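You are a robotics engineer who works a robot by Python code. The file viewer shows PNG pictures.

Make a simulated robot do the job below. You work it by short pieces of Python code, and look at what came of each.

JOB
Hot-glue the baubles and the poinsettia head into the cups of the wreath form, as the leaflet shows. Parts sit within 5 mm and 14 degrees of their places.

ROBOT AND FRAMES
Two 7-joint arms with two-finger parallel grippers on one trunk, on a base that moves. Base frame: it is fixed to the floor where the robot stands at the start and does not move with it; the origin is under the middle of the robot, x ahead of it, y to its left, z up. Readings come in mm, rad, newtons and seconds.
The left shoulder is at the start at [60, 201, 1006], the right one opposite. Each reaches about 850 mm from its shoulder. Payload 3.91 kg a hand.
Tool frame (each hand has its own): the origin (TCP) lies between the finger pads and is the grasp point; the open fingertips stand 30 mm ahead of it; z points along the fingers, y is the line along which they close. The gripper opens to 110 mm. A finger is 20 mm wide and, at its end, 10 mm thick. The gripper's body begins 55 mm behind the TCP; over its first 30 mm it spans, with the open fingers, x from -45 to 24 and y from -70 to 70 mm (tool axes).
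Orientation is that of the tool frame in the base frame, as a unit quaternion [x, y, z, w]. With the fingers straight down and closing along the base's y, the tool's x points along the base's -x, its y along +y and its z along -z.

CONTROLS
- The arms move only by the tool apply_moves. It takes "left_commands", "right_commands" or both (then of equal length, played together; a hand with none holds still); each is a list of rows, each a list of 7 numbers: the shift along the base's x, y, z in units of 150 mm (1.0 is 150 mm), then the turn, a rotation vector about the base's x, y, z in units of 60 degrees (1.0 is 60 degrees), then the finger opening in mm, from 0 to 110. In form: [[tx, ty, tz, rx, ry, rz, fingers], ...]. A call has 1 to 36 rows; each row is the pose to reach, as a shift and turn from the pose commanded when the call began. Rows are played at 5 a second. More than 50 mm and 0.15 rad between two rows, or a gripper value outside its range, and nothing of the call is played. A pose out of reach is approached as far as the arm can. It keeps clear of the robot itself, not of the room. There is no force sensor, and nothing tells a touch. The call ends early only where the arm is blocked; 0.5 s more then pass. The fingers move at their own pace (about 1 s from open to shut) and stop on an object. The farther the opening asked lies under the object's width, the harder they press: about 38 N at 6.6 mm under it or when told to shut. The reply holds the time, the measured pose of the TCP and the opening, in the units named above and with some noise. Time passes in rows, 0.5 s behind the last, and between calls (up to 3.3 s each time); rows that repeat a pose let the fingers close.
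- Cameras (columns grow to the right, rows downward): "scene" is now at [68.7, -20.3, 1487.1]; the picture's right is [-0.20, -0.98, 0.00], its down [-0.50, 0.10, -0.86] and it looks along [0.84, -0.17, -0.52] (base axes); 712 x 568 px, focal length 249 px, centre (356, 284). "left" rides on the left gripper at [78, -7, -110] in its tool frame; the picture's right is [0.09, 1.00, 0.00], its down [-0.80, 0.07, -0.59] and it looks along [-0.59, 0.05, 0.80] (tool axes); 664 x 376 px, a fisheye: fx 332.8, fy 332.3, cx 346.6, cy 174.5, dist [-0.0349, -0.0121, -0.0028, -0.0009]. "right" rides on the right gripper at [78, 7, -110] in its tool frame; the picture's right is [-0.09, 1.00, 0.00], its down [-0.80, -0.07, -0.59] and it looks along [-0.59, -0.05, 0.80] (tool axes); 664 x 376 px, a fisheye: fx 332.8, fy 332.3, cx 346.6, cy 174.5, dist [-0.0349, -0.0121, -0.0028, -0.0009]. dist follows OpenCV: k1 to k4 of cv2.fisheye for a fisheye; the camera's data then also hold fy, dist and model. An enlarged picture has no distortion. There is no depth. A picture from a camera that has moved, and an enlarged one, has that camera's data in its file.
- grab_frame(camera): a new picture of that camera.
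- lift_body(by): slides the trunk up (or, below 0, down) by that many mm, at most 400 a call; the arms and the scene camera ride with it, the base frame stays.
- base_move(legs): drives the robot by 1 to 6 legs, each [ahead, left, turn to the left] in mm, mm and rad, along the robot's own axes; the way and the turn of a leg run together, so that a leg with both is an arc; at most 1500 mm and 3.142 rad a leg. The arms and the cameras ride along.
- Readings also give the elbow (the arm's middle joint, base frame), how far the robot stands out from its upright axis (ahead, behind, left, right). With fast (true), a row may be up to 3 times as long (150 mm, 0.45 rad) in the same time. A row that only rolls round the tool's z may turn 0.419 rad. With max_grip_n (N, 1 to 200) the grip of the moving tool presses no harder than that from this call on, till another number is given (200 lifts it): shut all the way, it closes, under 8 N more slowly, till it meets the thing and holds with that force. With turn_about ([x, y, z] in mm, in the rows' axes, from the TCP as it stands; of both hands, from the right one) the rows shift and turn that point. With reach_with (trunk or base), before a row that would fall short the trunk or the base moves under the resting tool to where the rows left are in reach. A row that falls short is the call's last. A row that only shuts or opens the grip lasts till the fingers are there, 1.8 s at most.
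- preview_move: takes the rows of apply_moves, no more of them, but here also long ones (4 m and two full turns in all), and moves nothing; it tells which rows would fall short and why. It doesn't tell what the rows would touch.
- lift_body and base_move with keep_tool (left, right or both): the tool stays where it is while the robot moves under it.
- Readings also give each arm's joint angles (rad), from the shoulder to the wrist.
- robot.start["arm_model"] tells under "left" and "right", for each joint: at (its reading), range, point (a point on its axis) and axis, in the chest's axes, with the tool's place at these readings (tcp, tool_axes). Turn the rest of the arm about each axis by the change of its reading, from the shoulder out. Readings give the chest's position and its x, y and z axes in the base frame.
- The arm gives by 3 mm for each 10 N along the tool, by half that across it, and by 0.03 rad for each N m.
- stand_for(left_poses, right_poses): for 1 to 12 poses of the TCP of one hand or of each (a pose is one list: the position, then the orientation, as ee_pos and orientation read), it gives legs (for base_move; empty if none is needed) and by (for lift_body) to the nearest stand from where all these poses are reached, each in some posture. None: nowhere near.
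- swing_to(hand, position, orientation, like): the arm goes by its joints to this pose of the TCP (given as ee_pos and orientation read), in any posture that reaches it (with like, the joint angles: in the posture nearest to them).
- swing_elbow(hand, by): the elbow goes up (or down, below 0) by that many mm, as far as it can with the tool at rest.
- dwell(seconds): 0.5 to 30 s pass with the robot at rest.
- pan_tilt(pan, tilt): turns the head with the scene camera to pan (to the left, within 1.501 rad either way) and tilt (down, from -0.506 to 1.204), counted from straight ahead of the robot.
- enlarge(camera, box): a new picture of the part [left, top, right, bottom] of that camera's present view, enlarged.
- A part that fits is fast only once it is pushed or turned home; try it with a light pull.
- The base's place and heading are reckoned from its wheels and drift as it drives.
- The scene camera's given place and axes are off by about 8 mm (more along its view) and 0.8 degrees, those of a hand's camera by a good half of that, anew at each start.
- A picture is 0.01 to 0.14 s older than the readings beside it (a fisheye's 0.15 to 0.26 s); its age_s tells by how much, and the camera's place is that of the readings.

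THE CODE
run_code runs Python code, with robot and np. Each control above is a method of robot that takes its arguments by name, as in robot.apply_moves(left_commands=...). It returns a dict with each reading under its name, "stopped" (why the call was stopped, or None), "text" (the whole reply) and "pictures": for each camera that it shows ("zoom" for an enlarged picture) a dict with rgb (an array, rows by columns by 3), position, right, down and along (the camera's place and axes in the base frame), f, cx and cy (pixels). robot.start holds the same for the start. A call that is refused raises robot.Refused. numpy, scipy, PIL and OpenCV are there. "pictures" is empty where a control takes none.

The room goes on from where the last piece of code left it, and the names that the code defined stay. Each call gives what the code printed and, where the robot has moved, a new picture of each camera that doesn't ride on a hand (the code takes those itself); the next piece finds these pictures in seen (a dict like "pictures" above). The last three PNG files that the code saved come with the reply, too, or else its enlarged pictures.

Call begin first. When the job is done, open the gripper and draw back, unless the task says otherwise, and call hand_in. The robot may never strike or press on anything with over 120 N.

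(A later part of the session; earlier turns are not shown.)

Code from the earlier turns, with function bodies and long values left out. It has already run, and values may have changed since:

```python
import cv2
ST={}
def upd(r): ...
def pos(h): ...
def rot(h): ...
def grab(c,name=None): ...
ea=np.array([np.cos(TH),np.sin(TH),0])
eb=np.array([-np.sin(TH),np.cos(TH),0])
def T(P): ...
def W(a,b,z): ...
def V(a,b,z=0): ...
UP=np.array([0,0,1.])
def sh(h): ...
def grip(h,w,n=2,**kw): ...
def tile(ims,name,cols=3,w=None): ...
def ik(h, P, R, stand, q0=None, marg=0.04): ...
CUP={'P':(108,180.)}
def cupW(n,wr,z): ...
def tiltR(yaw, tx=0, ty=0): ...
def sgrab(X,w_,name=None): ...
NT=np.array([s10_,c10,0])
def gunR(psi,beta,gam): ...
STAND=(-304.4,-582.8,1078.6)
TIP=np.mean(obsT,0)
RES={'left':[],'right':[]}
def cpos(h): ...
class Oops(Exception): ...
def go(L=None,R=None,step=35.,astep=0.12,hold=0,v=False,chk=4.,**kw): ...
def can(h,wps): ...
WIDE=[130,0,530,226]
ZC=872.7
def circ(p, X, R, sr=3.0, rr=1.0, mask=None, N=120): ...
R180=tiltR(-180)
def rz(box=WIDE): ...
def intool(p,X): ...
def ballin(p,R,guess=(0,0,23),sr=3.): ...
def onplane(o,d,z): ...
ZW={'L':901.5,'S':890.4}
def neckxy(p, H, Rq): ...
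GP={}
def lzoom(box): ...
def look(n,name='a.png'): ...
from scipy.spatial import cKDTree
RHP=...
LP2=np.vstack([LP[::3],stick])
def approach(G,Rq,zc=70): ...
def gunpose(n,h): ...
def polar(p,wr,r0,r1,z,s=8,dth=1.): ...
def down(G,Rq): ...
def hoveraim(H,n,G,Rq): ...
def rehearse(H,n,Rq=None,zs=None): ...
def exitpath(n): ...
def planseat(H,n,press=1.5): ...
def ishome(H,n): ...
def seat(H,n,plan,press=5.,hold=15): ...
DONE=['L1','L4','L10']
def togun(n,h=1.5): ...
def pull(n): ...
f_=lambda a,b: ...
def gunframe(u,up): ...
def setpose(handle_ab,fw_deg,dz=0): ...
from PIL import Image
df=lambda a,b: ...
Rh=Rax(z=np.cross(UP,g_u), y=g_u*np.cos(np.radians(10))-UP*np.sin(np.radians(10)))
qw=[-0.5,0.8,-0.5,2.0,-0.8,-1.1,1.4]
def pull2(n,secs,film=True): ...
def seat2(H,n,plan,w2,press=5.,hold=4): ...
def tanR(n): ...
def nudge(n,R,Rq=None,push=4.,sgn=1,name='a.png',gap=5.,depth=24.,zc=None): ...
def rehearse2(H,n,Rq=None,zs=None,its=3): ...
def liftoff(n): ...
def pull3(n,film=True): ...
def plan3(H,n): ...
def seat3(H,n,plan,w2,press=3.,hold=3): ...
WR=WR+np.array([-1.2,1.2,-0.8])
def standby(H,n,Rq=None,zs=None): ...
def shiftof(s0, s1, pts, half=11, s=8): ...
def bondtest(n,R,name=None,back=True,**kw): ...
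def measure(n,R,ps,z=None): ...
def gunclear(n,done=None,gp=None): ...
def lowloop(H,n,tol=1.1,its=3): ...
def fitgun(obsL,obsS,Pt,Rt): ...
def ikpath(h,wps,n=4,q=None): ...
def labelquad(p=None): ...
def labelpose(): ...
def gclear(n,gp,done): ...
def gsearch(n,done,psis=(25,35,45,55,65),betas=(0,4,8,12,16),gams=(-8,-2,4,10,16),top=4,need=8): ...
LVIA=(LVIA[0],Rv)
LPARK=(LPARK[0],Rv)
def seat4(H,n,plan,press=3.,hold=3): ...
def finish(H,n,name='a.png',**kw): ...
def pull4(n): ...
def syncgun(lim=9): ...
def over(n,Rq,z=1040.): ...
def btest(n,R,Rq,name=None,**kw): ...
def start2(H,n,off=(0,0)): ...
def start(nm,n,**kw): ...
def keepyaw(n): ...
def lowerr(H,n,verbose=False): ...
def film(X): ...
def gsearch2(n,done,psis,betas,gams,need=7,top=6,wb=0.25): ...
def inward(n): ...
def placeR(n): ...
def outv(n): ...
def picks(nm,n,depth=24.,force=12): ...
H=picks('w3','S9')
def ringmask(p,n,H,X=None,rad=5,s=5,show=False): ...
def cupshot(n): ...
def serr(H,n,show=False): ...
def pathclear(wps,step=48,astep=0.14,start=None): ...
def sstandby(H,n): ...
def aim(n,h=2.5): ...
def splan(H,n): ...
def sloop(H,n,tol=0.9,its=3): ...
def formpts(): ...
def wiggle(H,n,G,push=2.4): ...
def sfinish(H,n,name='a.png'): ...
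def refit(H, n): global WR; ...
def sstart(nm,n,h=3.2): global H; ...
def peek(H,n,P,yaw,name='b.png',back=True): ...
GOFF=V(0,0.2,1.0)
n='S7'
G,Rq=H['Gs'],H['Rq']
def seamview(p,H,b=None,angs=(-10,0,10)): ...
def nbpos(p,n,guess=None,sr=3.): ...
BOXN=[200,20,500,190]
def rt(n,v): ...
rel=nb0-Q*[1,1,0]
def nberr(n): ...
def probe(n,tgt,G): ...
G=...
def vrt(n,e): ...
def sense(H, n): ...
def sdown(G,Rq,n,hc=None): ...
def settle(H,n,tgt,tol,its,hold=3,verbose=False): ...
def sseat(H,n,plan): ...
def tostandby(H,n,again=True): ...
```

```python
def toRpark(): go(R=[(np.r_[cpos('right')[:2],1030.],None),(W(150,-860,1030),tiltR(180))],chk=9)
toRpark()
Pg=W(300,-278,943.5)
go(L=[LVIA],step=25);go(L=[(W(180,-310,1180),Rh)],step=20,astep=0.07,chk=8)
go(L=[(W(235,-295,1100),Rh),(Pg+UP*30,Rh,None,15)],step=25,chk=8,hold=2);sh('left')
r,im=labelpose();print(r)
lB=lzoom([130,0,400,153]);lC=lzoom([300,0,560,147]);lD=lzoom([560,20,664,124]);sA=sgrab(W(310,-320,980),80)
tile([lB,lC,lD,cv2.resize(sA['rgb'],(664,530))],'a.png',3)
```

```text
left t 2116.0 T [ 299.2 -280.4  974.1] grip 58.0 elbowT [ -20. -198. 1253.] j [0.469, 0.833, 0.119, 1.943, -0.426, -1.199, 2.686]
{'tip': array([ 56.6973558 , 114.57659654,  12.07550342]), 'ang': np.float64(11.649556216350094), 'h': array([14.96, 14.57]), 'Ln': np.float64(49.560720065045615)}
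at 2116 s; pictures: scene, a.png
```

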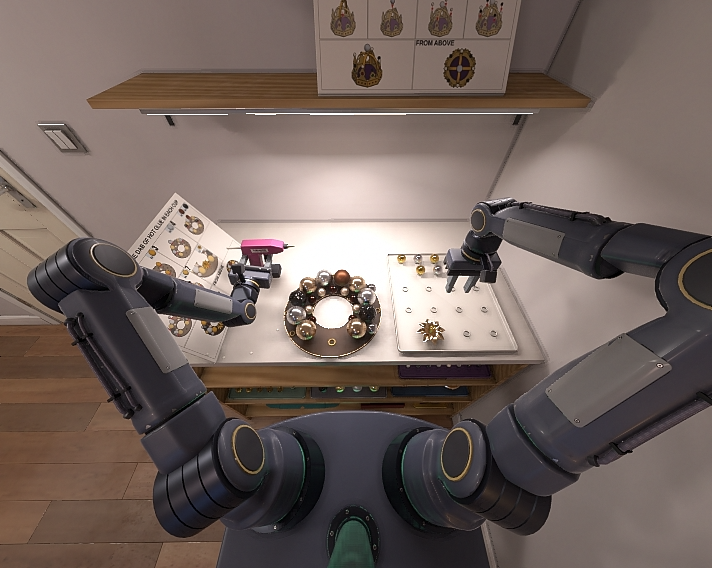

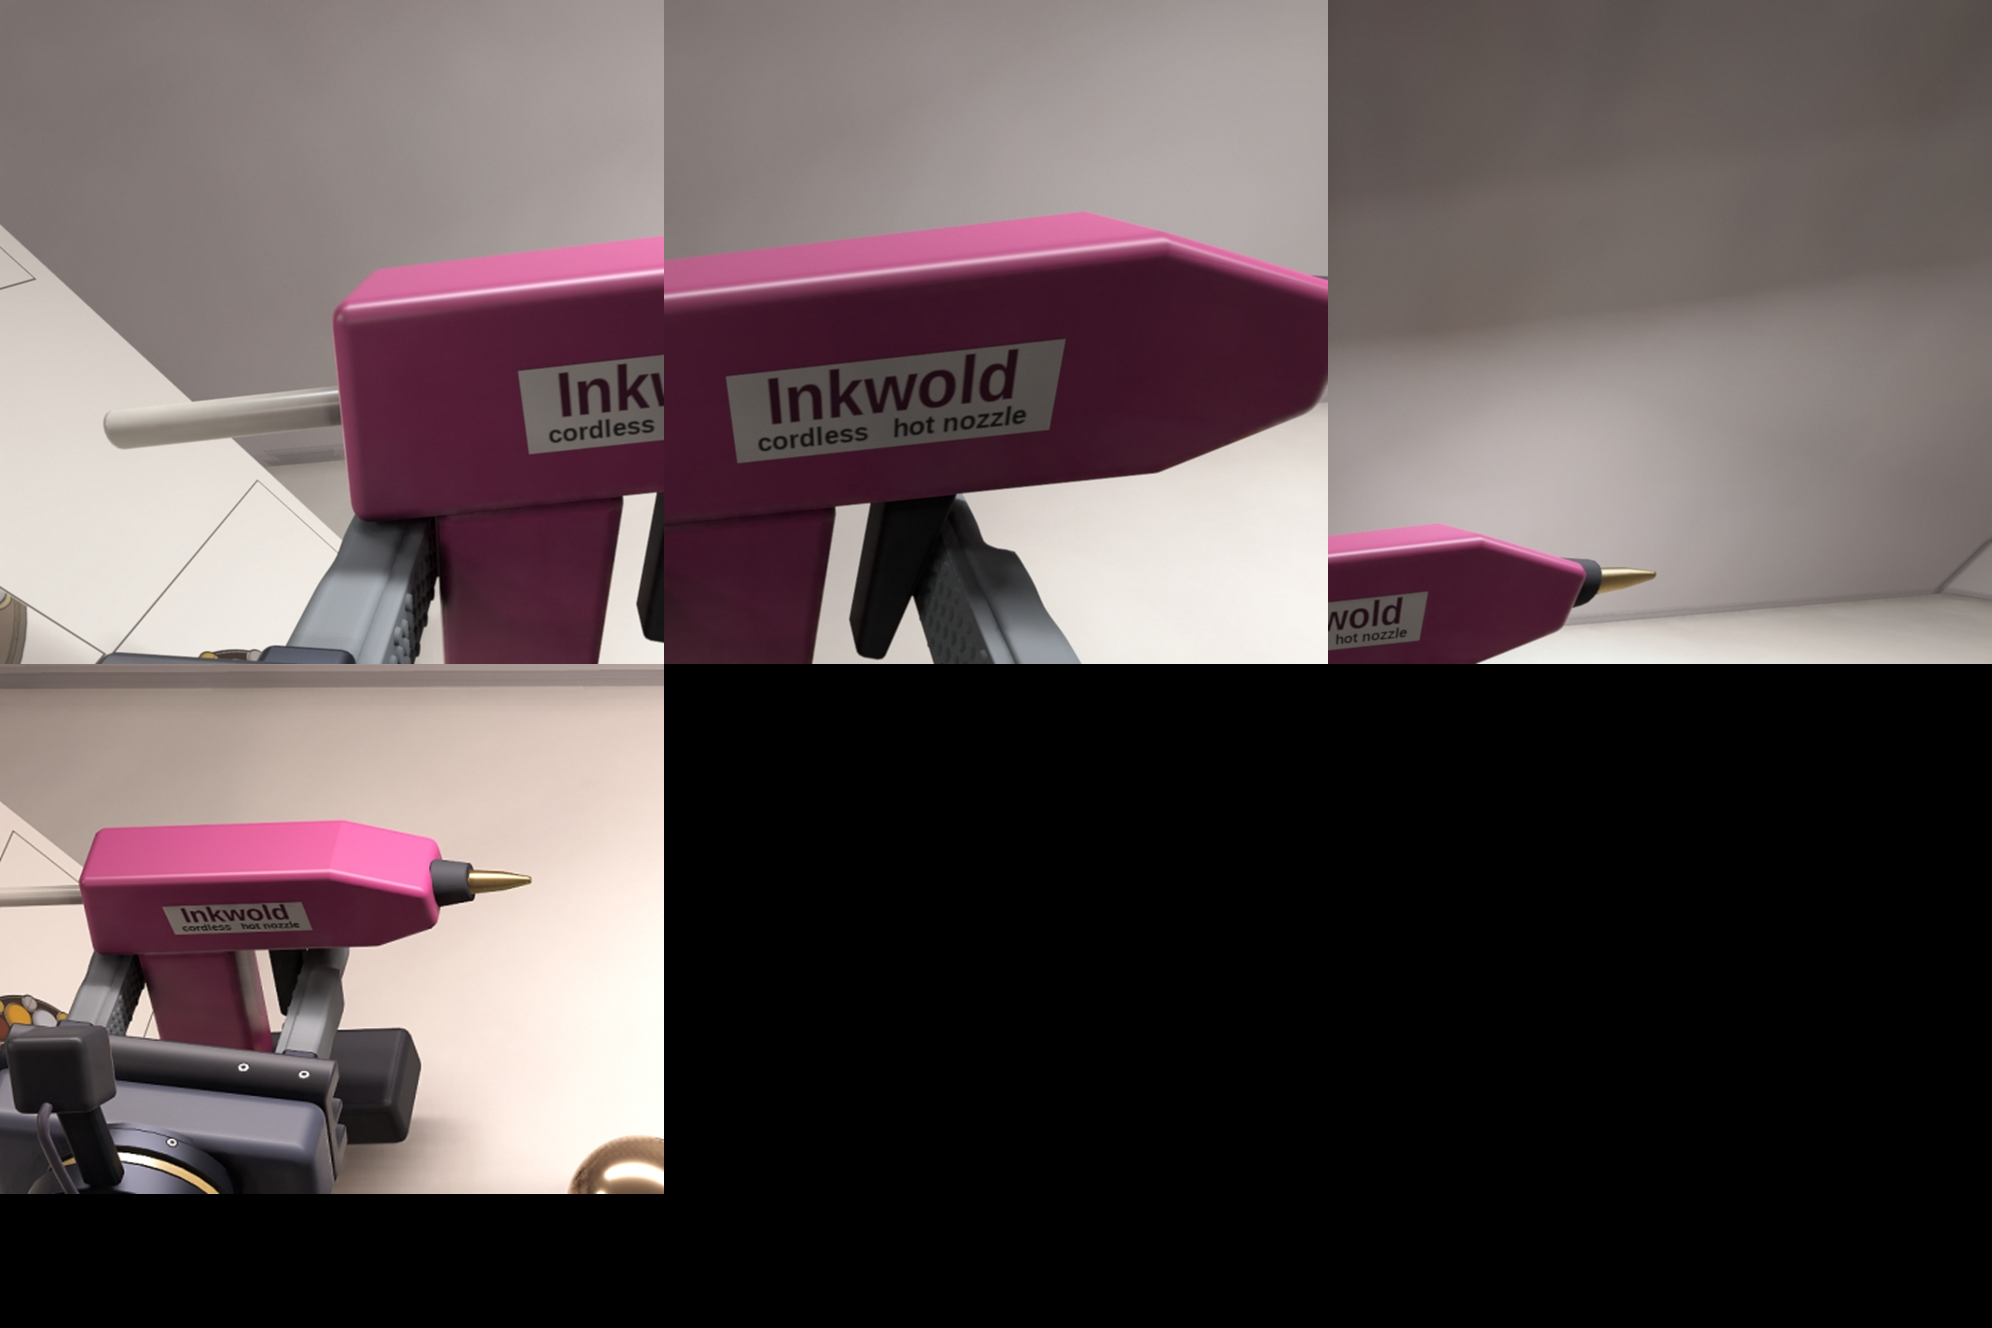

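```python
k=712/664
oL=[(lB,'stick',113,430),(lB,'c1',518,371),(lB,'c4',529,454),(lC,'c1',62,377),(lC,'c4',73,463),(lC,'c2',402,339),(lC,'c3',386,430),(lD,'tip',328,574)]
oS=[(sA,nm,u*k,v*k) for nm,u,v in [('tip',531,216),('c1',163,243),('c2',302,238),('c3',312,266),('c4',174,271)]]
t_,Rg=fitgun(oL,oS,pos('left'),rot('left'));print(t_.round(1),Rg.as_matrix().T.round(3))
tip_t,gu_t,gup_t=t_,Rg.apply([1,0,0]),Rg.apply([0,0,1])
GS=(308,-278);P_,R_=setpose(GS,-90,dz=-4);print(T(P_),np.degrees((R_*Rh.inv()).as_rotvec()))
assert np.linalg.norm((R_*Rh.inv()).as_rotvec())<0.16
go(L=[(P_+UP*12,R_,None,8),(P_+UP*4,R_,None,3)],astep=0.04,hold=2,chk=8)
ims=[sgrab(W(GS[0],GS[1]-45,880),40)]
for i in range(6):
    go(L=[(cpos('left')-UP*1.5,R_,None,2)],hold=2,chk=8);print(T(cpos('left')).round(1),RES['left'][-1].round(3));ims.append(sgrab(W(GS[0],GS[1]-45,880),40))
    if RES['left'][-1][2]>2.2: break
tile([ims[-1]]+[df(ims[i],ims[i+1]) for i in range(len(ims)-1)],'a.png',3,w=500)
```

```text
rms 1.16 scene off [-1.6  1.4  5.4]
[ 57.6 114.4   9.3] [[ 0.199  0.98   0.004]
 [ 0.009 -0.006  1.   ]
 [ 0.98  -0.199 -0.01 ]]
[ 298.85257523 -279.35334962  948.46633799] [ 0.8073143   1.36481185 -0.23774456]
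[ 298.9 -279.4  951. ] [-0.345 -1.968  1.334  0.    -0.002  0.001]
[ 298.9 -279.4  949.5] [-0.245 -0.268 -0.366  0.    -0.002  0.001]
[ 298.9 -279.4  948. ] [ 0.555  0.132  0.134 -0.002 -0.004  0.001]
[ 298.9 -279.4  946.5] [ 0.455  0.632  1.234 -0.001 -0.005  0.001]
[ 298.9 -279.4  945. ] [-1.145 -0.368  2.334  0.001 -0.008  0.002]
at 2121 s; pictures: scene, a.png
```

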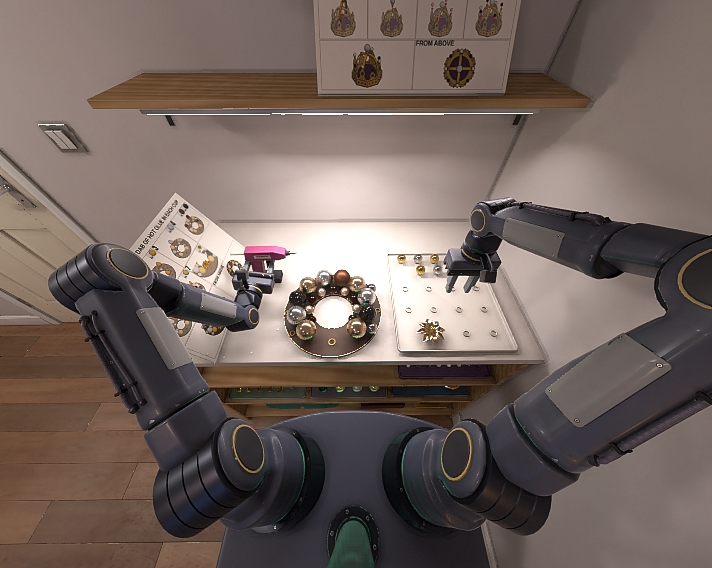

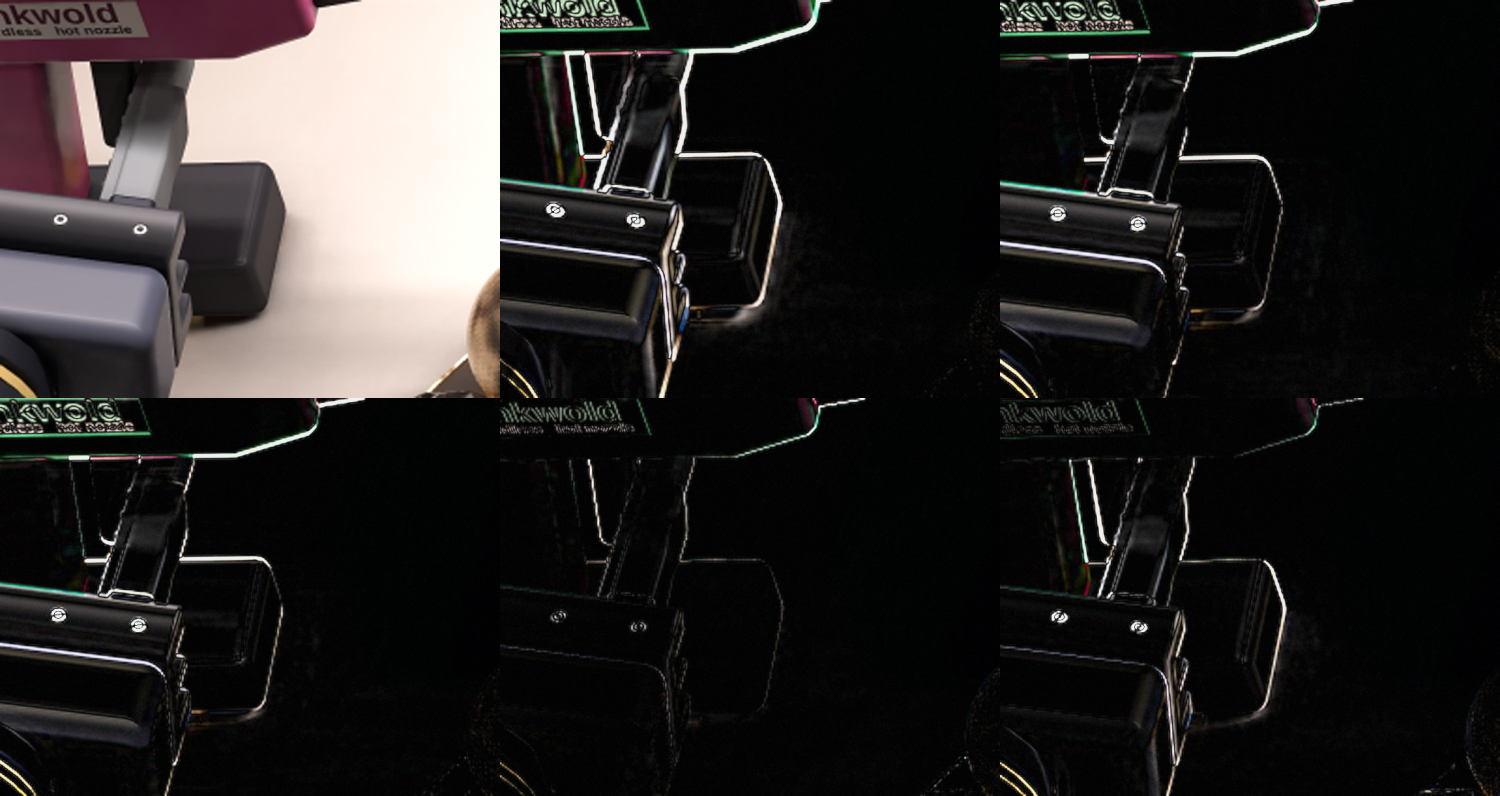

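```python
go(L=[(cpos('left')+UP*1.8,R_,None,2)],hold=1,chk=8)
print(grip('left',63,2,max_grip_n=200),grip('left',74,2))
go(L=[(cpos('left')-UP*1.5,Rh,None,2)],astep=0.03,hold=3)
want=np.array([56.3,114.6,1.5])
for i in range(4):
    r,im=labelpose();e=r['tip']-want;print(r['tip'].round(1),round(r['ang'],1),r['h'])
    if np.abs(e).max()<0.8: break
    assert np.abs(e).max()<20
    go(L=[(cpos('left')+Rh.apply(e),Rh,None,4)],hold=4)
for w_ in (66,62,58.5): print(w_,grip('left',w_,2))
print(grip('left',55,3,max_grip_n=10))
go(L=[(cpos('left')+UP*8,Rh,None,4),(cpos('left')+UP*45,Rh,None,15)],hold=2);sh('left');syncgun(14)
tile([grab('left'),sgrab(W(310,-330,970),80)],'d.png',2,w=720)
```

```text
63.0 74.3
[ 55.4 108.   10.3] 10.5 [14.83 14.6 ]
[ 57.1 114.2   0.7] 10.6 [14.87 14.66]
[ 56.  114.5   1.8] 10.6 [14.86 14.63]
66 65.7
62 61.9
58.5 61.2
57.9
left t 2133.0 T [ 307.7 -271.4  992.3] grip 58.0 elbowT [ -31. -195. 1267.] j [0.483, 0.785, 0.148, 1.927, -0.424, -1.131, 2.7]
  gun tip [ 57.6 114.7   2. ] ang 10.4 h [14.86 14.67] grip 58.0
at 2133 s; pictures: scene, d.png
```

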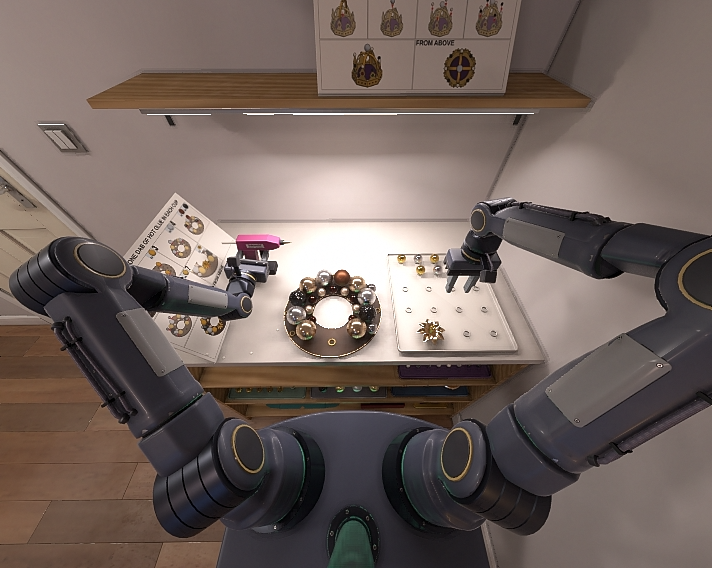

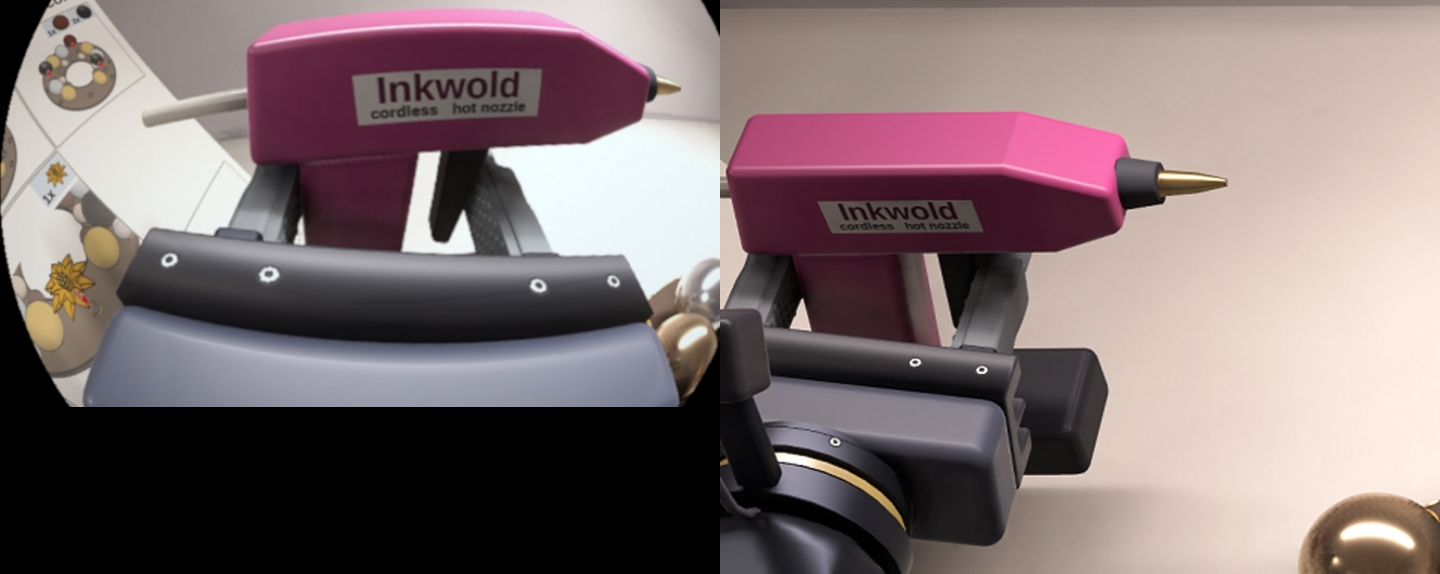

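```python
Rv=gunR(45,-1,4);LVIA=(LVIA[0],Rv);LPARK=(LPARK[0],Rv)
go(L=[(W(230,-300,1100),Rh),(W(180,-320,1180),Rh)],step=25);go(L=[LVIA],step=20,astep=0.07,hold=1,chk=8);go(L=[LPARK],step=25,hold=1);sh('left');syncgun()
def ballfine(H):
    bs=[]
    for box in ([285,100,415,200],[270,90,430,210],WIDE):
        p=rz(box);b,sc=ballin(p,H['R'],H['b'],sr=2.);bs.append(b)
    bs=np.array(bs);b=np.median(bs,0);print('  ball in hand',bs.round(1).tolist());return b
def dryseat(H,n):
    Rq=H['Rq']=placeR(n);G=cupW(n,WR,ZW['S']+0.5)-Rq.apply(H['b']);inw=inward(n);H['hc']=9.5 if inw else 18;H['mode']='nb' if inw else 'ring'
    go(R=[(G+UP*62+outv(n)*2,Rq,None,25),(G+UP*45,Rq,None,17)],hold=3)
    p=rz(BOXN);Q,sc,vis,vi=ringmask(p,n,H,show=True);H['vi']=vi;assert sc>0.75 and vis>0.7,(sc,vis)
    if inw:
        H['rel']=nbpos(p,n)-Q*[1,1,0];print('  neighbours',[rt(n,r_).tolist() for r_ in H['rel']])
    G=G-(neckxy(p,H,None)-Q)*[1,1,0];H['Gs']=G
    go(R=[(G+UP*30+outv(n),Rq,None,15),(G+UP*H['hc'],Rq,None,10)],hold=3)
    tg=[(0,0)]+[(1.7*np.cos(a),1.7*np.sin(a)) for a in np.radians([225,45,135,315,180,0,270,90])]+[(3.1*np.cos(a),3.1*np.sin(a)) for a in np.radians(range(20,360,40))]
    for t in tg:
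        t=np.array(t);e=settle(H,n,t,0.5,3,hold=4);G=H['Gs']
        go(R=[(G+UP*6,Rq,None,4)],hold=2);a=sense(H,n) if inw else t+e
        go(R=[(G+UP*2.2,Rq,None,1.3)],hold=3,chk=9);lag=RES['right'][-1][2];ok=lag<1.6
        print('  probe',t.round(1),'at touch',a.round(1),'lag',round(lag,1),'IN' if ok else 'rim')
        if ok:
            go(R=[(G-UP*1.5,Rq,None,1.3)],hold=3,chk=9);H['lag0']=RES['right'][-1][2];z_=neckxy(rz(),H,None)[2]
            go(R=[(G+UP*1.5,Rq,None,1.5)],hold=3,chk=9);a2=sense(H,n) if inw else None
            go(R=[(G+UP*H['hc'],Rq,None,3)],hold=3)
            if not inw: a2=0.5*(sense(H,n)+a)
            d=a2-a;H['tgt']=a2+(d/np.linalg.norm(d)*0.3 if np.linalg.norm(d)>0.6 else 0)
            print('  home lag',round(H['lag0'],1),'z',round(z_,1),'guided to',a2.round(1),'target',H['tgt'].round(1))
            if H['lag0']<4.0: break
            print('  not home after all')
        else: go(R=[(G+UP*H['hc'],Rq,None,3)],hold=3)
    else: raise Oops('no way in')
    settle(H,n,H['tgt'],0.5,2,hold=4)
def setSB(H,n):
    G,Rq=H['Gs'],H['Rq'];gpts=np.vstack([g_[0]+g_[1].apply(LP2) for g_ in (gunpose(n,0),gunpose(n,40),gunpose(n,85))])
    for side in range(100,450,10):
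        SB=G-eb*side+UP*90-ea*max(0,T(G)[0]-250)*0.3;c=cKDTree(SB+Rq.apply(RHP)).query(gpts)[0].min()
        if c>75: break
    H['SB']=SB;print('  stand-by side',side)
def sstart(nm,n):
    global H
    H=picks(nm,n);H['b']=ballfine(H);Rq=placeR(n);G=cupW(n,WR,ZW['S']+0.5)-Rq.apply(H['b'])
    assert can('right',[(W(230,-760,1010),R180),(G+UP*85,Rq),(G-UP*3,Rq)])
    go(R=[(W(230,-760,1010),R180),(G+UP*85,Rq)],step=40,hold=3,chk=9);refit(H,n)
    dryseat(H,n);setSB(H,n);tostandby(H,n)
def best(n,psis,betas,gams,need=7):
    k_,o=gsearch2(n,DONE,psis,betas,gams,need=need,top=4,wb=0.35);print(n,[x[:4] for x in o]);return o[0][0]
GP['S5']=best('S5',range(35,80,10),(0,2,4,6),(-20,-16,-10,-4))
sstart('w1','S5')
```

```text
left t 2143.4 T [  49.6 -181.4 1260.4] grip 57.7 elbowT [-248. -269. 1398.] j [0.791, -0.014, -0.264, 1.752, -1.847, -1.768, 2.435]
  gun tip [ 57.7 114.9   2.3] ang 10.5 h [14.93 14.55] grip 57.7
S5 [((75, 0, -20), 11.3, 60, 0.27), ((75, 2, -20), 12.1, 66, 0.26), ((75, 4, -20), 12.8, 72, 0.25), ((65, 4, -20), 11.6, 71, 0.4)]
w1 hover [ 383.  -813.6  886.5] moved [ 1.1 -1.4] R 15.75 score 0.76
  at grasp [ 6.1   0.39 22.16] on plane [ 5.48  0.32 23.37] 0.78
  closed 30.3 [ 6.8   0.06 21.52] lifted [ 6.02 -0.02 23.14] 0.8
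  ball in hand [[6.5, 0.1, 21.9], [6.6, 0.1, 21.9], [6.0, -0.1, 23.1]]
  refit [ 172.3 -515.1    2.1] shift [-0.5  1.5 -0.2] ['S4', 'S5']
  neighbours [[-33.8, 28.1], [-35.6, -29.5]]
  probe [0 0] at touch [-0.2  0.5] lag -1.4 IN
  home lag 1.8 z 870.9 guided to [-0.4  0.4] target [-0.4  0.4]
  stand-by side 160
  repeat approach [0.2 0.7]
at 2172 s; pictures: scene, 2651_zoom.png, 2653_zoom.png, 2656_zoom.png
```

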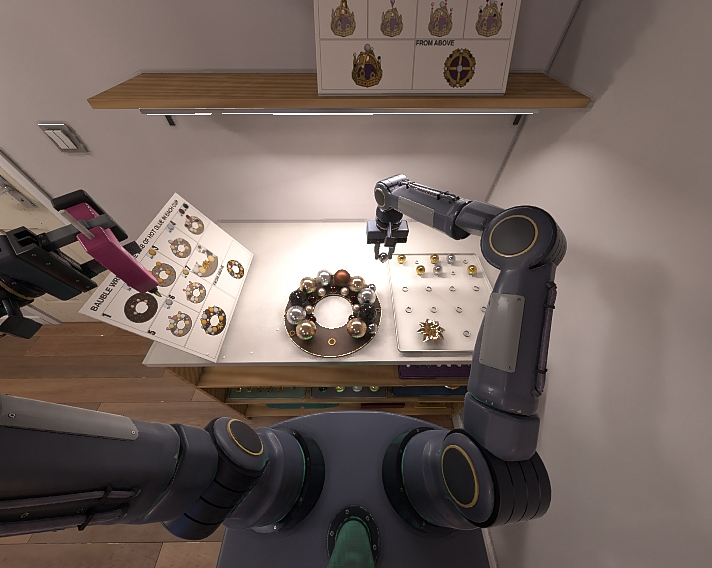

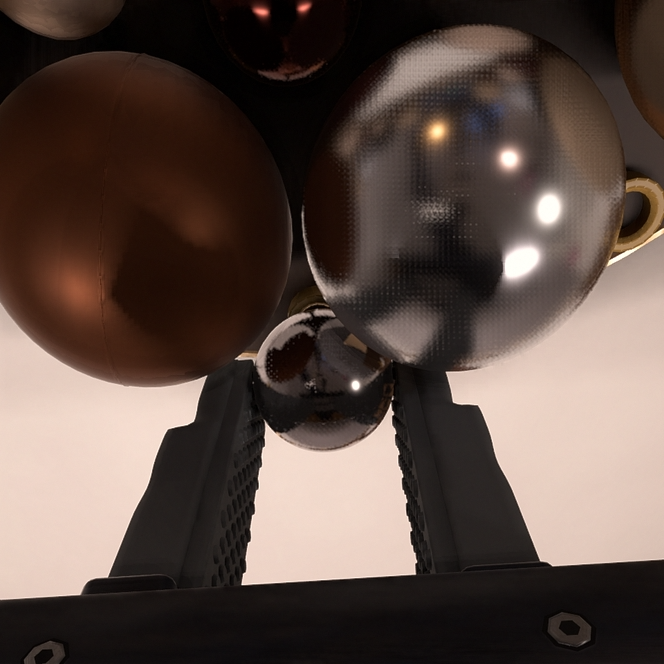

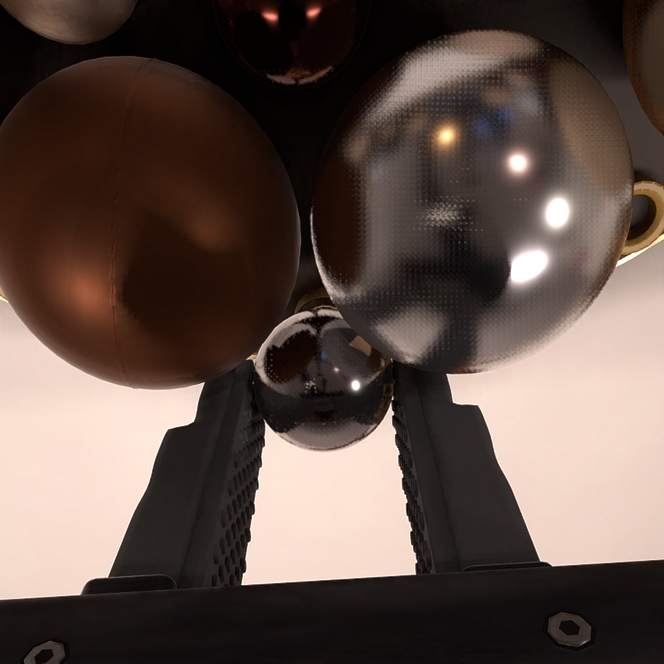

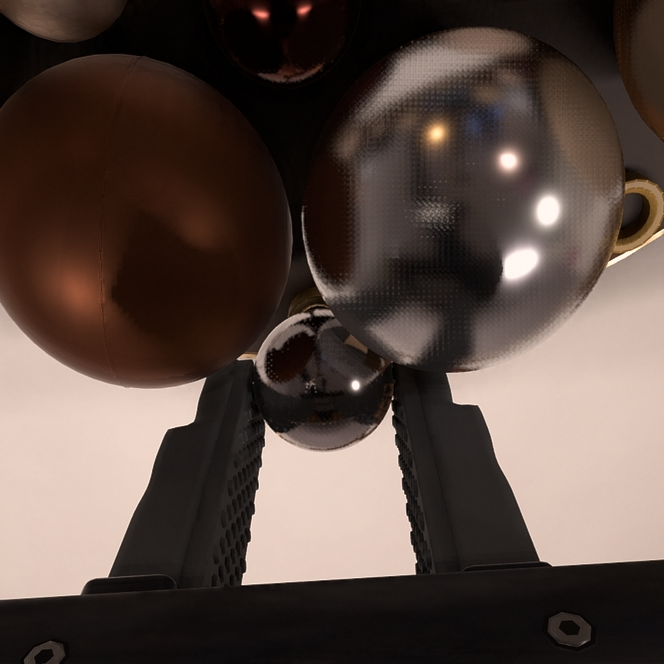

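```python
n='S5';print(ik('left',*gunpose(n,2),STAND,qw),ik('left',*gunpose(n,85),STAND,qw))
ps=aim(n,3.2);sh('left')
```

```text
(0.0, array([ 0.02,  1.33, -0.49,  0.82, -1.4 , -1.54,  2.73]), array([  82., -346., 1153.]), array([ 334., -290.,  978.])) (0.0, array([-0.06,  1.18, -0.57,  0.89, -1.37, -1.55,  2.84]), array([  66., -356., 1207.]), array([ 334., -290., 1061.]))
  gun tip [ 57.8 114.8   2.2] ang 10.6 h [14.9  14.53] grip 57.7
  gun clearance (np.float64(11.2), np.float64(58.7)) (np.float64(14.8), np.float64(50.4)) (np.float64(16.7), np.float64(50.3))
  gun tip [ 56.4 115.2   1.8] ang 10.0 h [14.87 14.67] grip 57.8
left t 2180.0 T [ 386.6 -488.7  980.1] grip 57.8 elbowT [  68. -278. 1153.] j [0.227, 1.258, 0.061, 0.862, -1.885, -1.312, 2.74]
at 2180 s; pictures: scene, b.png
```

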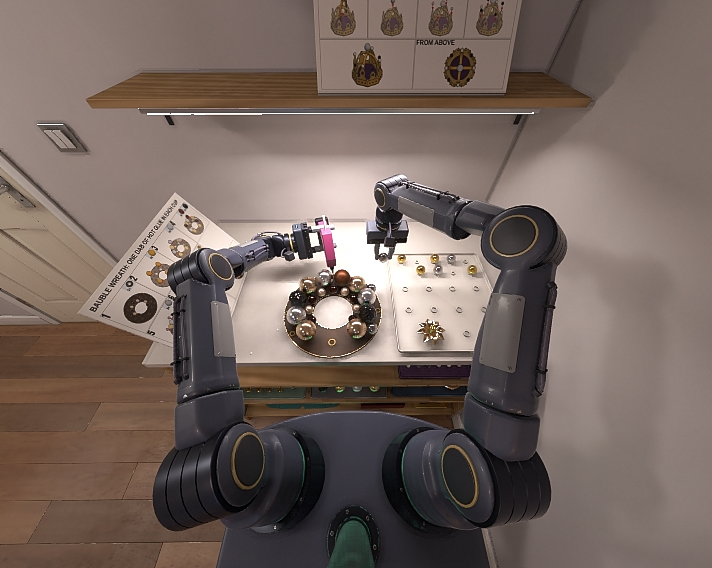

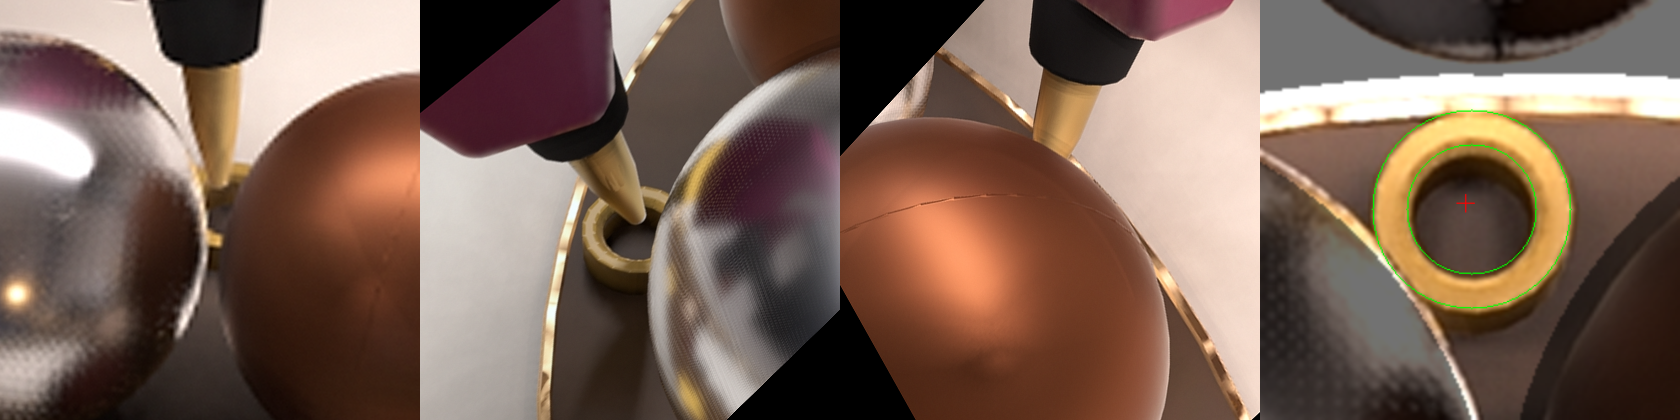

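```python
def gunpose(n,h):
    R=gunR(*GP[n]);d=R.apply(NT);lat=(-d*[1,1,0]/abs(d[2]))*6.2
    return cupW(n,WR,ZC+h)+lat+GOFF-R.apply(TIP),R
go(L=[gunpose(n,3.2)+(None,3)],hold=4);ims,ps=look(n,'b.png')
```

```text
at 2181 s; pictures: scene, b.png
```

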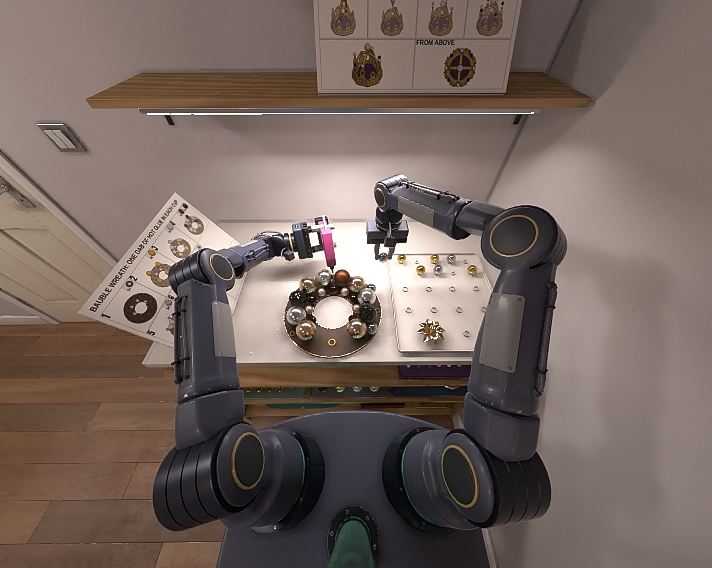

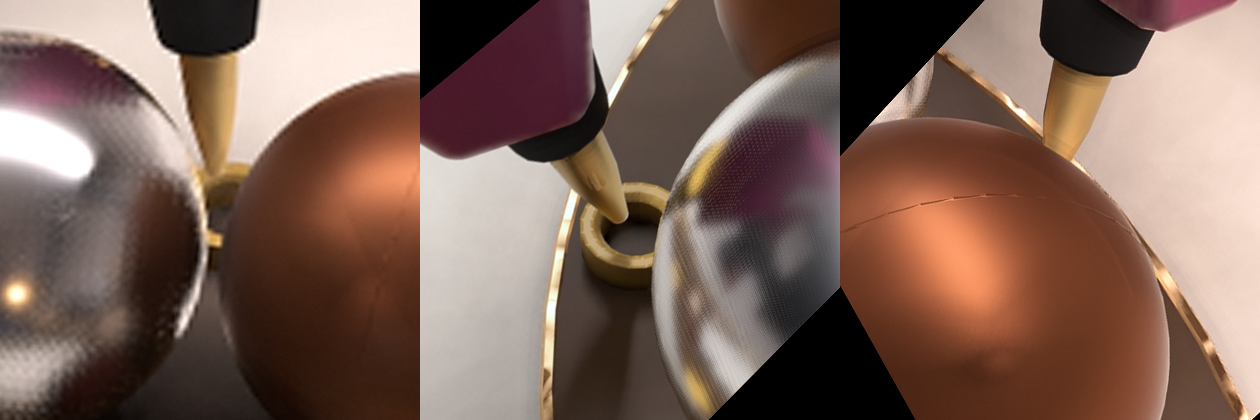

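```python
go(L=[(cpos('left')-eb*2.0,None)],hold=4);ims,ps=look(n,'b.png')
sfinish(H,'S5')
```

```text
pull: t0 2182.2 squeezed 54.1 asked 57.3 got 58.4 snug 57.4 t 2184.8
   low t 2188.4 [-1.2  0.1]
   low t 2189.0 [-0.2  0.1]
  seat t 2190.0 lag 6.4 BLOCKED
   low t 2190.9 [0.8 0. ]
   low t 2191.6 [-0.2 -0.5]
  seat t 2192.7 lag 2.2 HOME
  press lag 3.1 left grip 57.4
  released, moved [-4.5 -0.5  6.1]
  BOND TEST S5 [[0.1, 0.2, 0.2, 0.2, 0.3, 0.3, 0.3, 0.3, 0.3], [0.0, 0.0, 0.0, 0.0, 0.1, 0.1, 0.1, 0.1, 0.1, 0.1, 0.1]]
  gun tip [ 58.2 113.8   1.7] ang 11.1 h [14.78 14.58] grip 57.4
at 2236 s; pictures: scene, b.png, a.png
```

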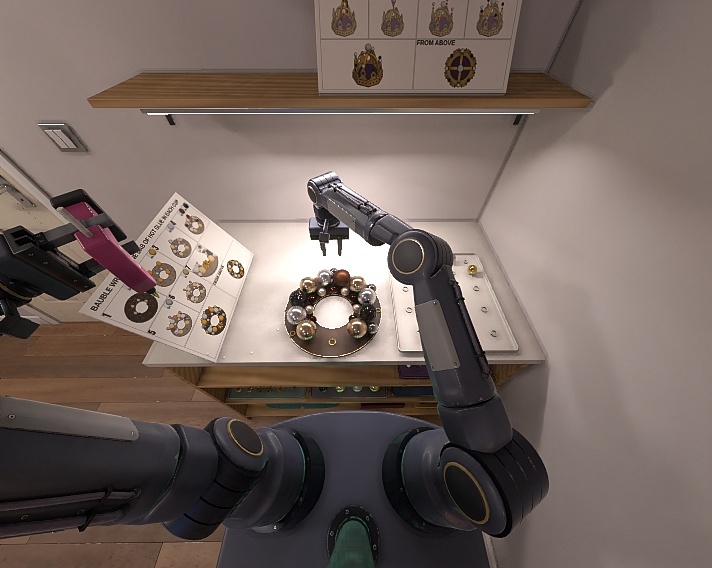

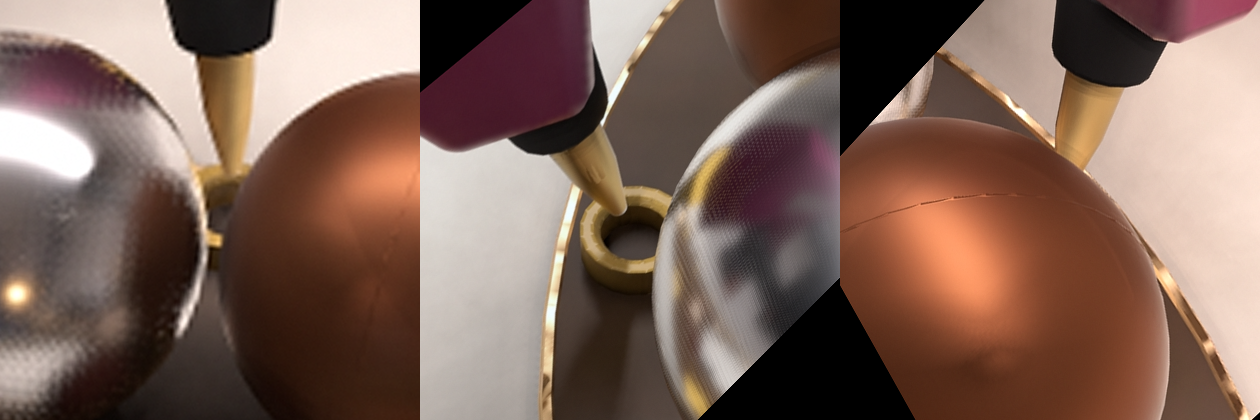

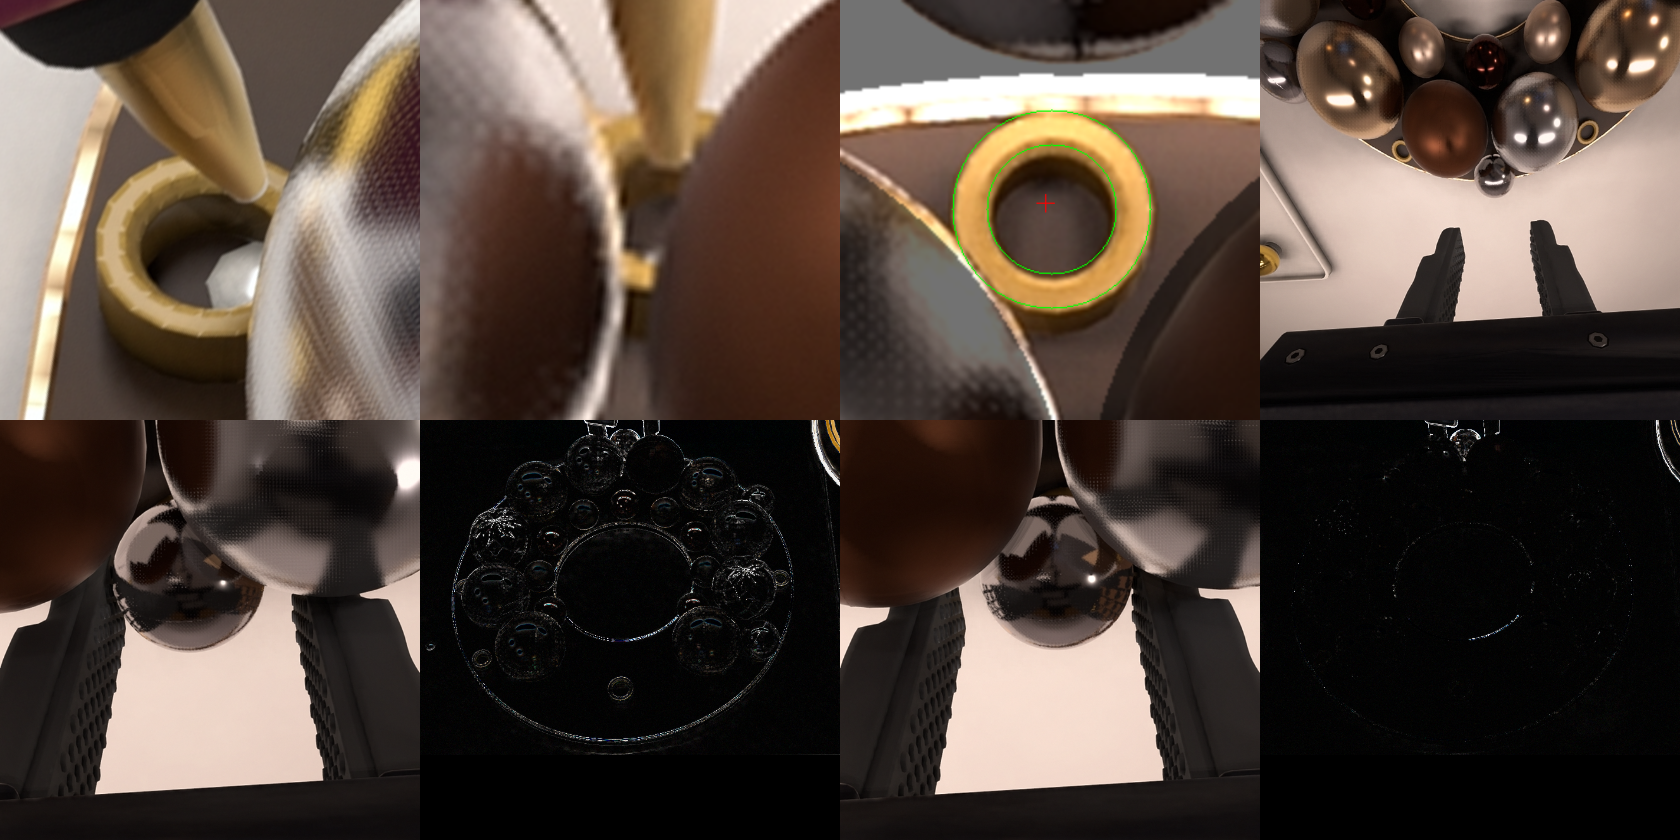

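```python
def repick(H,n,force=12):
    Rq,R=H['Rq'],H['R'];G=H['Gs'];b0=H['b'].copy();DONE.remove(n)
    go(R=[(G+UP*85,Rq,2*R+8),(G+UP*30+outv(n)*2,Rq,None,20),(G+UP*12+outv(n),Rq,None,10),(G,Rq,None,4)],hold=3)
    for it in range(3):
        p=rz([270,90,430,210]);Y=p['P']+p['R'].apply(b0);d,R2,sc,D=circ(p,Y,R,sr=2.5,rr=0.4,mask=nbmask(p));b=intool(p,onplane(p['position'],d,890.8));e=(b-b0)*[1,1,0]
        print('  at grasp',b.round(2),round(sc,2))
        if (abs(e[1])<0.4 and abs(e[0])<0.8) or it==2: break
        go(R=[(cpos('right')+Rq.apply(e)*[1,1,0],Rq)],hold=4)
    w_=grip('right',0,1,max_grip_n=force);G=cpos('right')
    go(R=[(G+UP*9,Rq,None,2),(G+UP*25+outv(n)*2,Rq,None,8),(G+UP*62+outv(n)*2,Rq,None,20)],hold=2);print('  closed',w_)
    assert abs(w_-2*R)<3.5;H['b']=ballfine(H)
def nbmask(p):
    def m(u,v):
        D=(u[...,None]-p['cx'])/p['f']*p['right']+(v[...,None]-p['cy'])/p['f']*p['down']+p['along'];D/=np.linalg.norm(D,axis=-1,keepdims=True);ok=np.ones(u.shape,bool)
        for c_ in CUP:
            if c_[0]=='L': ok&=np.linalg.norm(np.cross(cupW(c_,WR,902.)-p['position'],D),axis=-1)>29.5
        return ok
    return m
def ballin(p,R,guess=(0,0,23),sr=3.):
    X=p['P']+p['R'].apply(guess);hid=R<20 and X[2]<905 and p['R'].apply([1,0,0])@(X-W(WR[0],WR[1],0))<0 and np.linalg.norm((X-W(WR[0],WR[1],0))[:2])<160
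    d,R2,sc,D=circ(p,X,R,sr=sr,rr=0.3 if hid else 1.0,mask=nbmask(p) if hid else None); return intool(p,p['position']+d*D*R/R2),sc
def dryprobe(H,n,t):
    Rq=H['Rq'];inw=H['mode']=='nb';t=np.array(t);e=settle(H,n,t,0.45,3,hold=4);G=H['Gs']
    go(R=[(G+UP*6.3,Rq,None,4)],hold=2);a=sense(H,n) if inw else t+e
    go(R=[(G+UP*2.2,Rq,None,1.4)],hold=3,chk=9);lag=RES['right'][-1][2];ok=lag<1.6;a2=sense(H,n) if inw and ok else None
    go(R=[(G+UP*H['hc'],Rq,None,3)],hold=3)
    print('  probe',a.round(1),'lag',round(lag,1),'IN' if ok else 'rim',None if a2 is None else a2.round(1));return ok,a,a2
def centre(H,n,d=1.3):
    c=H['tgt'].copy();rs=[(True,c,None)]+[dryprobe(H,n,c+np.array(o)*d) for o in ((1,0),(-1,0),(0,1),(0,-1))]
    g=np.array([(x,y) for x in np.arange(-2.5,2.6,0.1) for y in np.arange(-2.5,2.6,0.1)])+c;L=-np.sum((g-c)**2,1)/(2*1.5**2)
    for ok,a,a2 in rs:
        r_=np.linalg.norm(g-a,axis=1);pin=0.03+0.94/(1+np.exp((r_-1.6)/0.25));L+=np.log(pin if ok else 1-pin)
        if a2 is not None: L+=np.log(0.05+1/(1+np.exp((np.linalg.norm(g-a2,axis=1)-0.8)/0.2)))
    w_=np.exp(L-L.max());H['tgt']=w_@g/w_.sum();print('  centre',H['tgt'].round(2));settle(H,n,H['tgt'],0.5,2,hold=4)
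n='S5';repick(H,n);dryseat(H,n);centre(H,n);setSB(H,n);tostandby(H,n)
Image.fromarray(H['vi']).save('a.png')
```

```text
at grasp [ 7.36 -0.43 21.1 ] 0.39
  at grasp [ 6.45 -0.42 21.55] 0.4
  at grasp [ 6.57  0.54 21.59] 0.38
  closed 30.7
  ball in hand [[7.1, 0.1, 20.3], [7.1, 0.1, 20.3], [6.8, 0.0, 21.1]]
  neighbours [[-33.8, 27.9], [-35.4, -29.5]]
  probe [0 0] at touch [ 0.2 -0. ] lag 3.0 rim
  probe [-1.2 -1.2] at touch [-0.4 -0.4] lag -0.3 IN
  home lag 3.3 z 871.4 guided to [-1.4 -0.4] target [-1.6 -0.5]
  probe [ 0.4 -0.8] lag -0.7 IN [-0.8  0.2]
  probe [-3.  -0.9] lag 2.3 rim None
  probe [-1.2  1.2] lag -0.3 IN [-2.1  0.8]
  probe [-1.  -2.9] lag 3.7 rim None
  centre [-1.01  0.18]
  stand-by side 160
  repeat approach [1.7 0.9]
at 2291 s; pictures: scene, a.png
```

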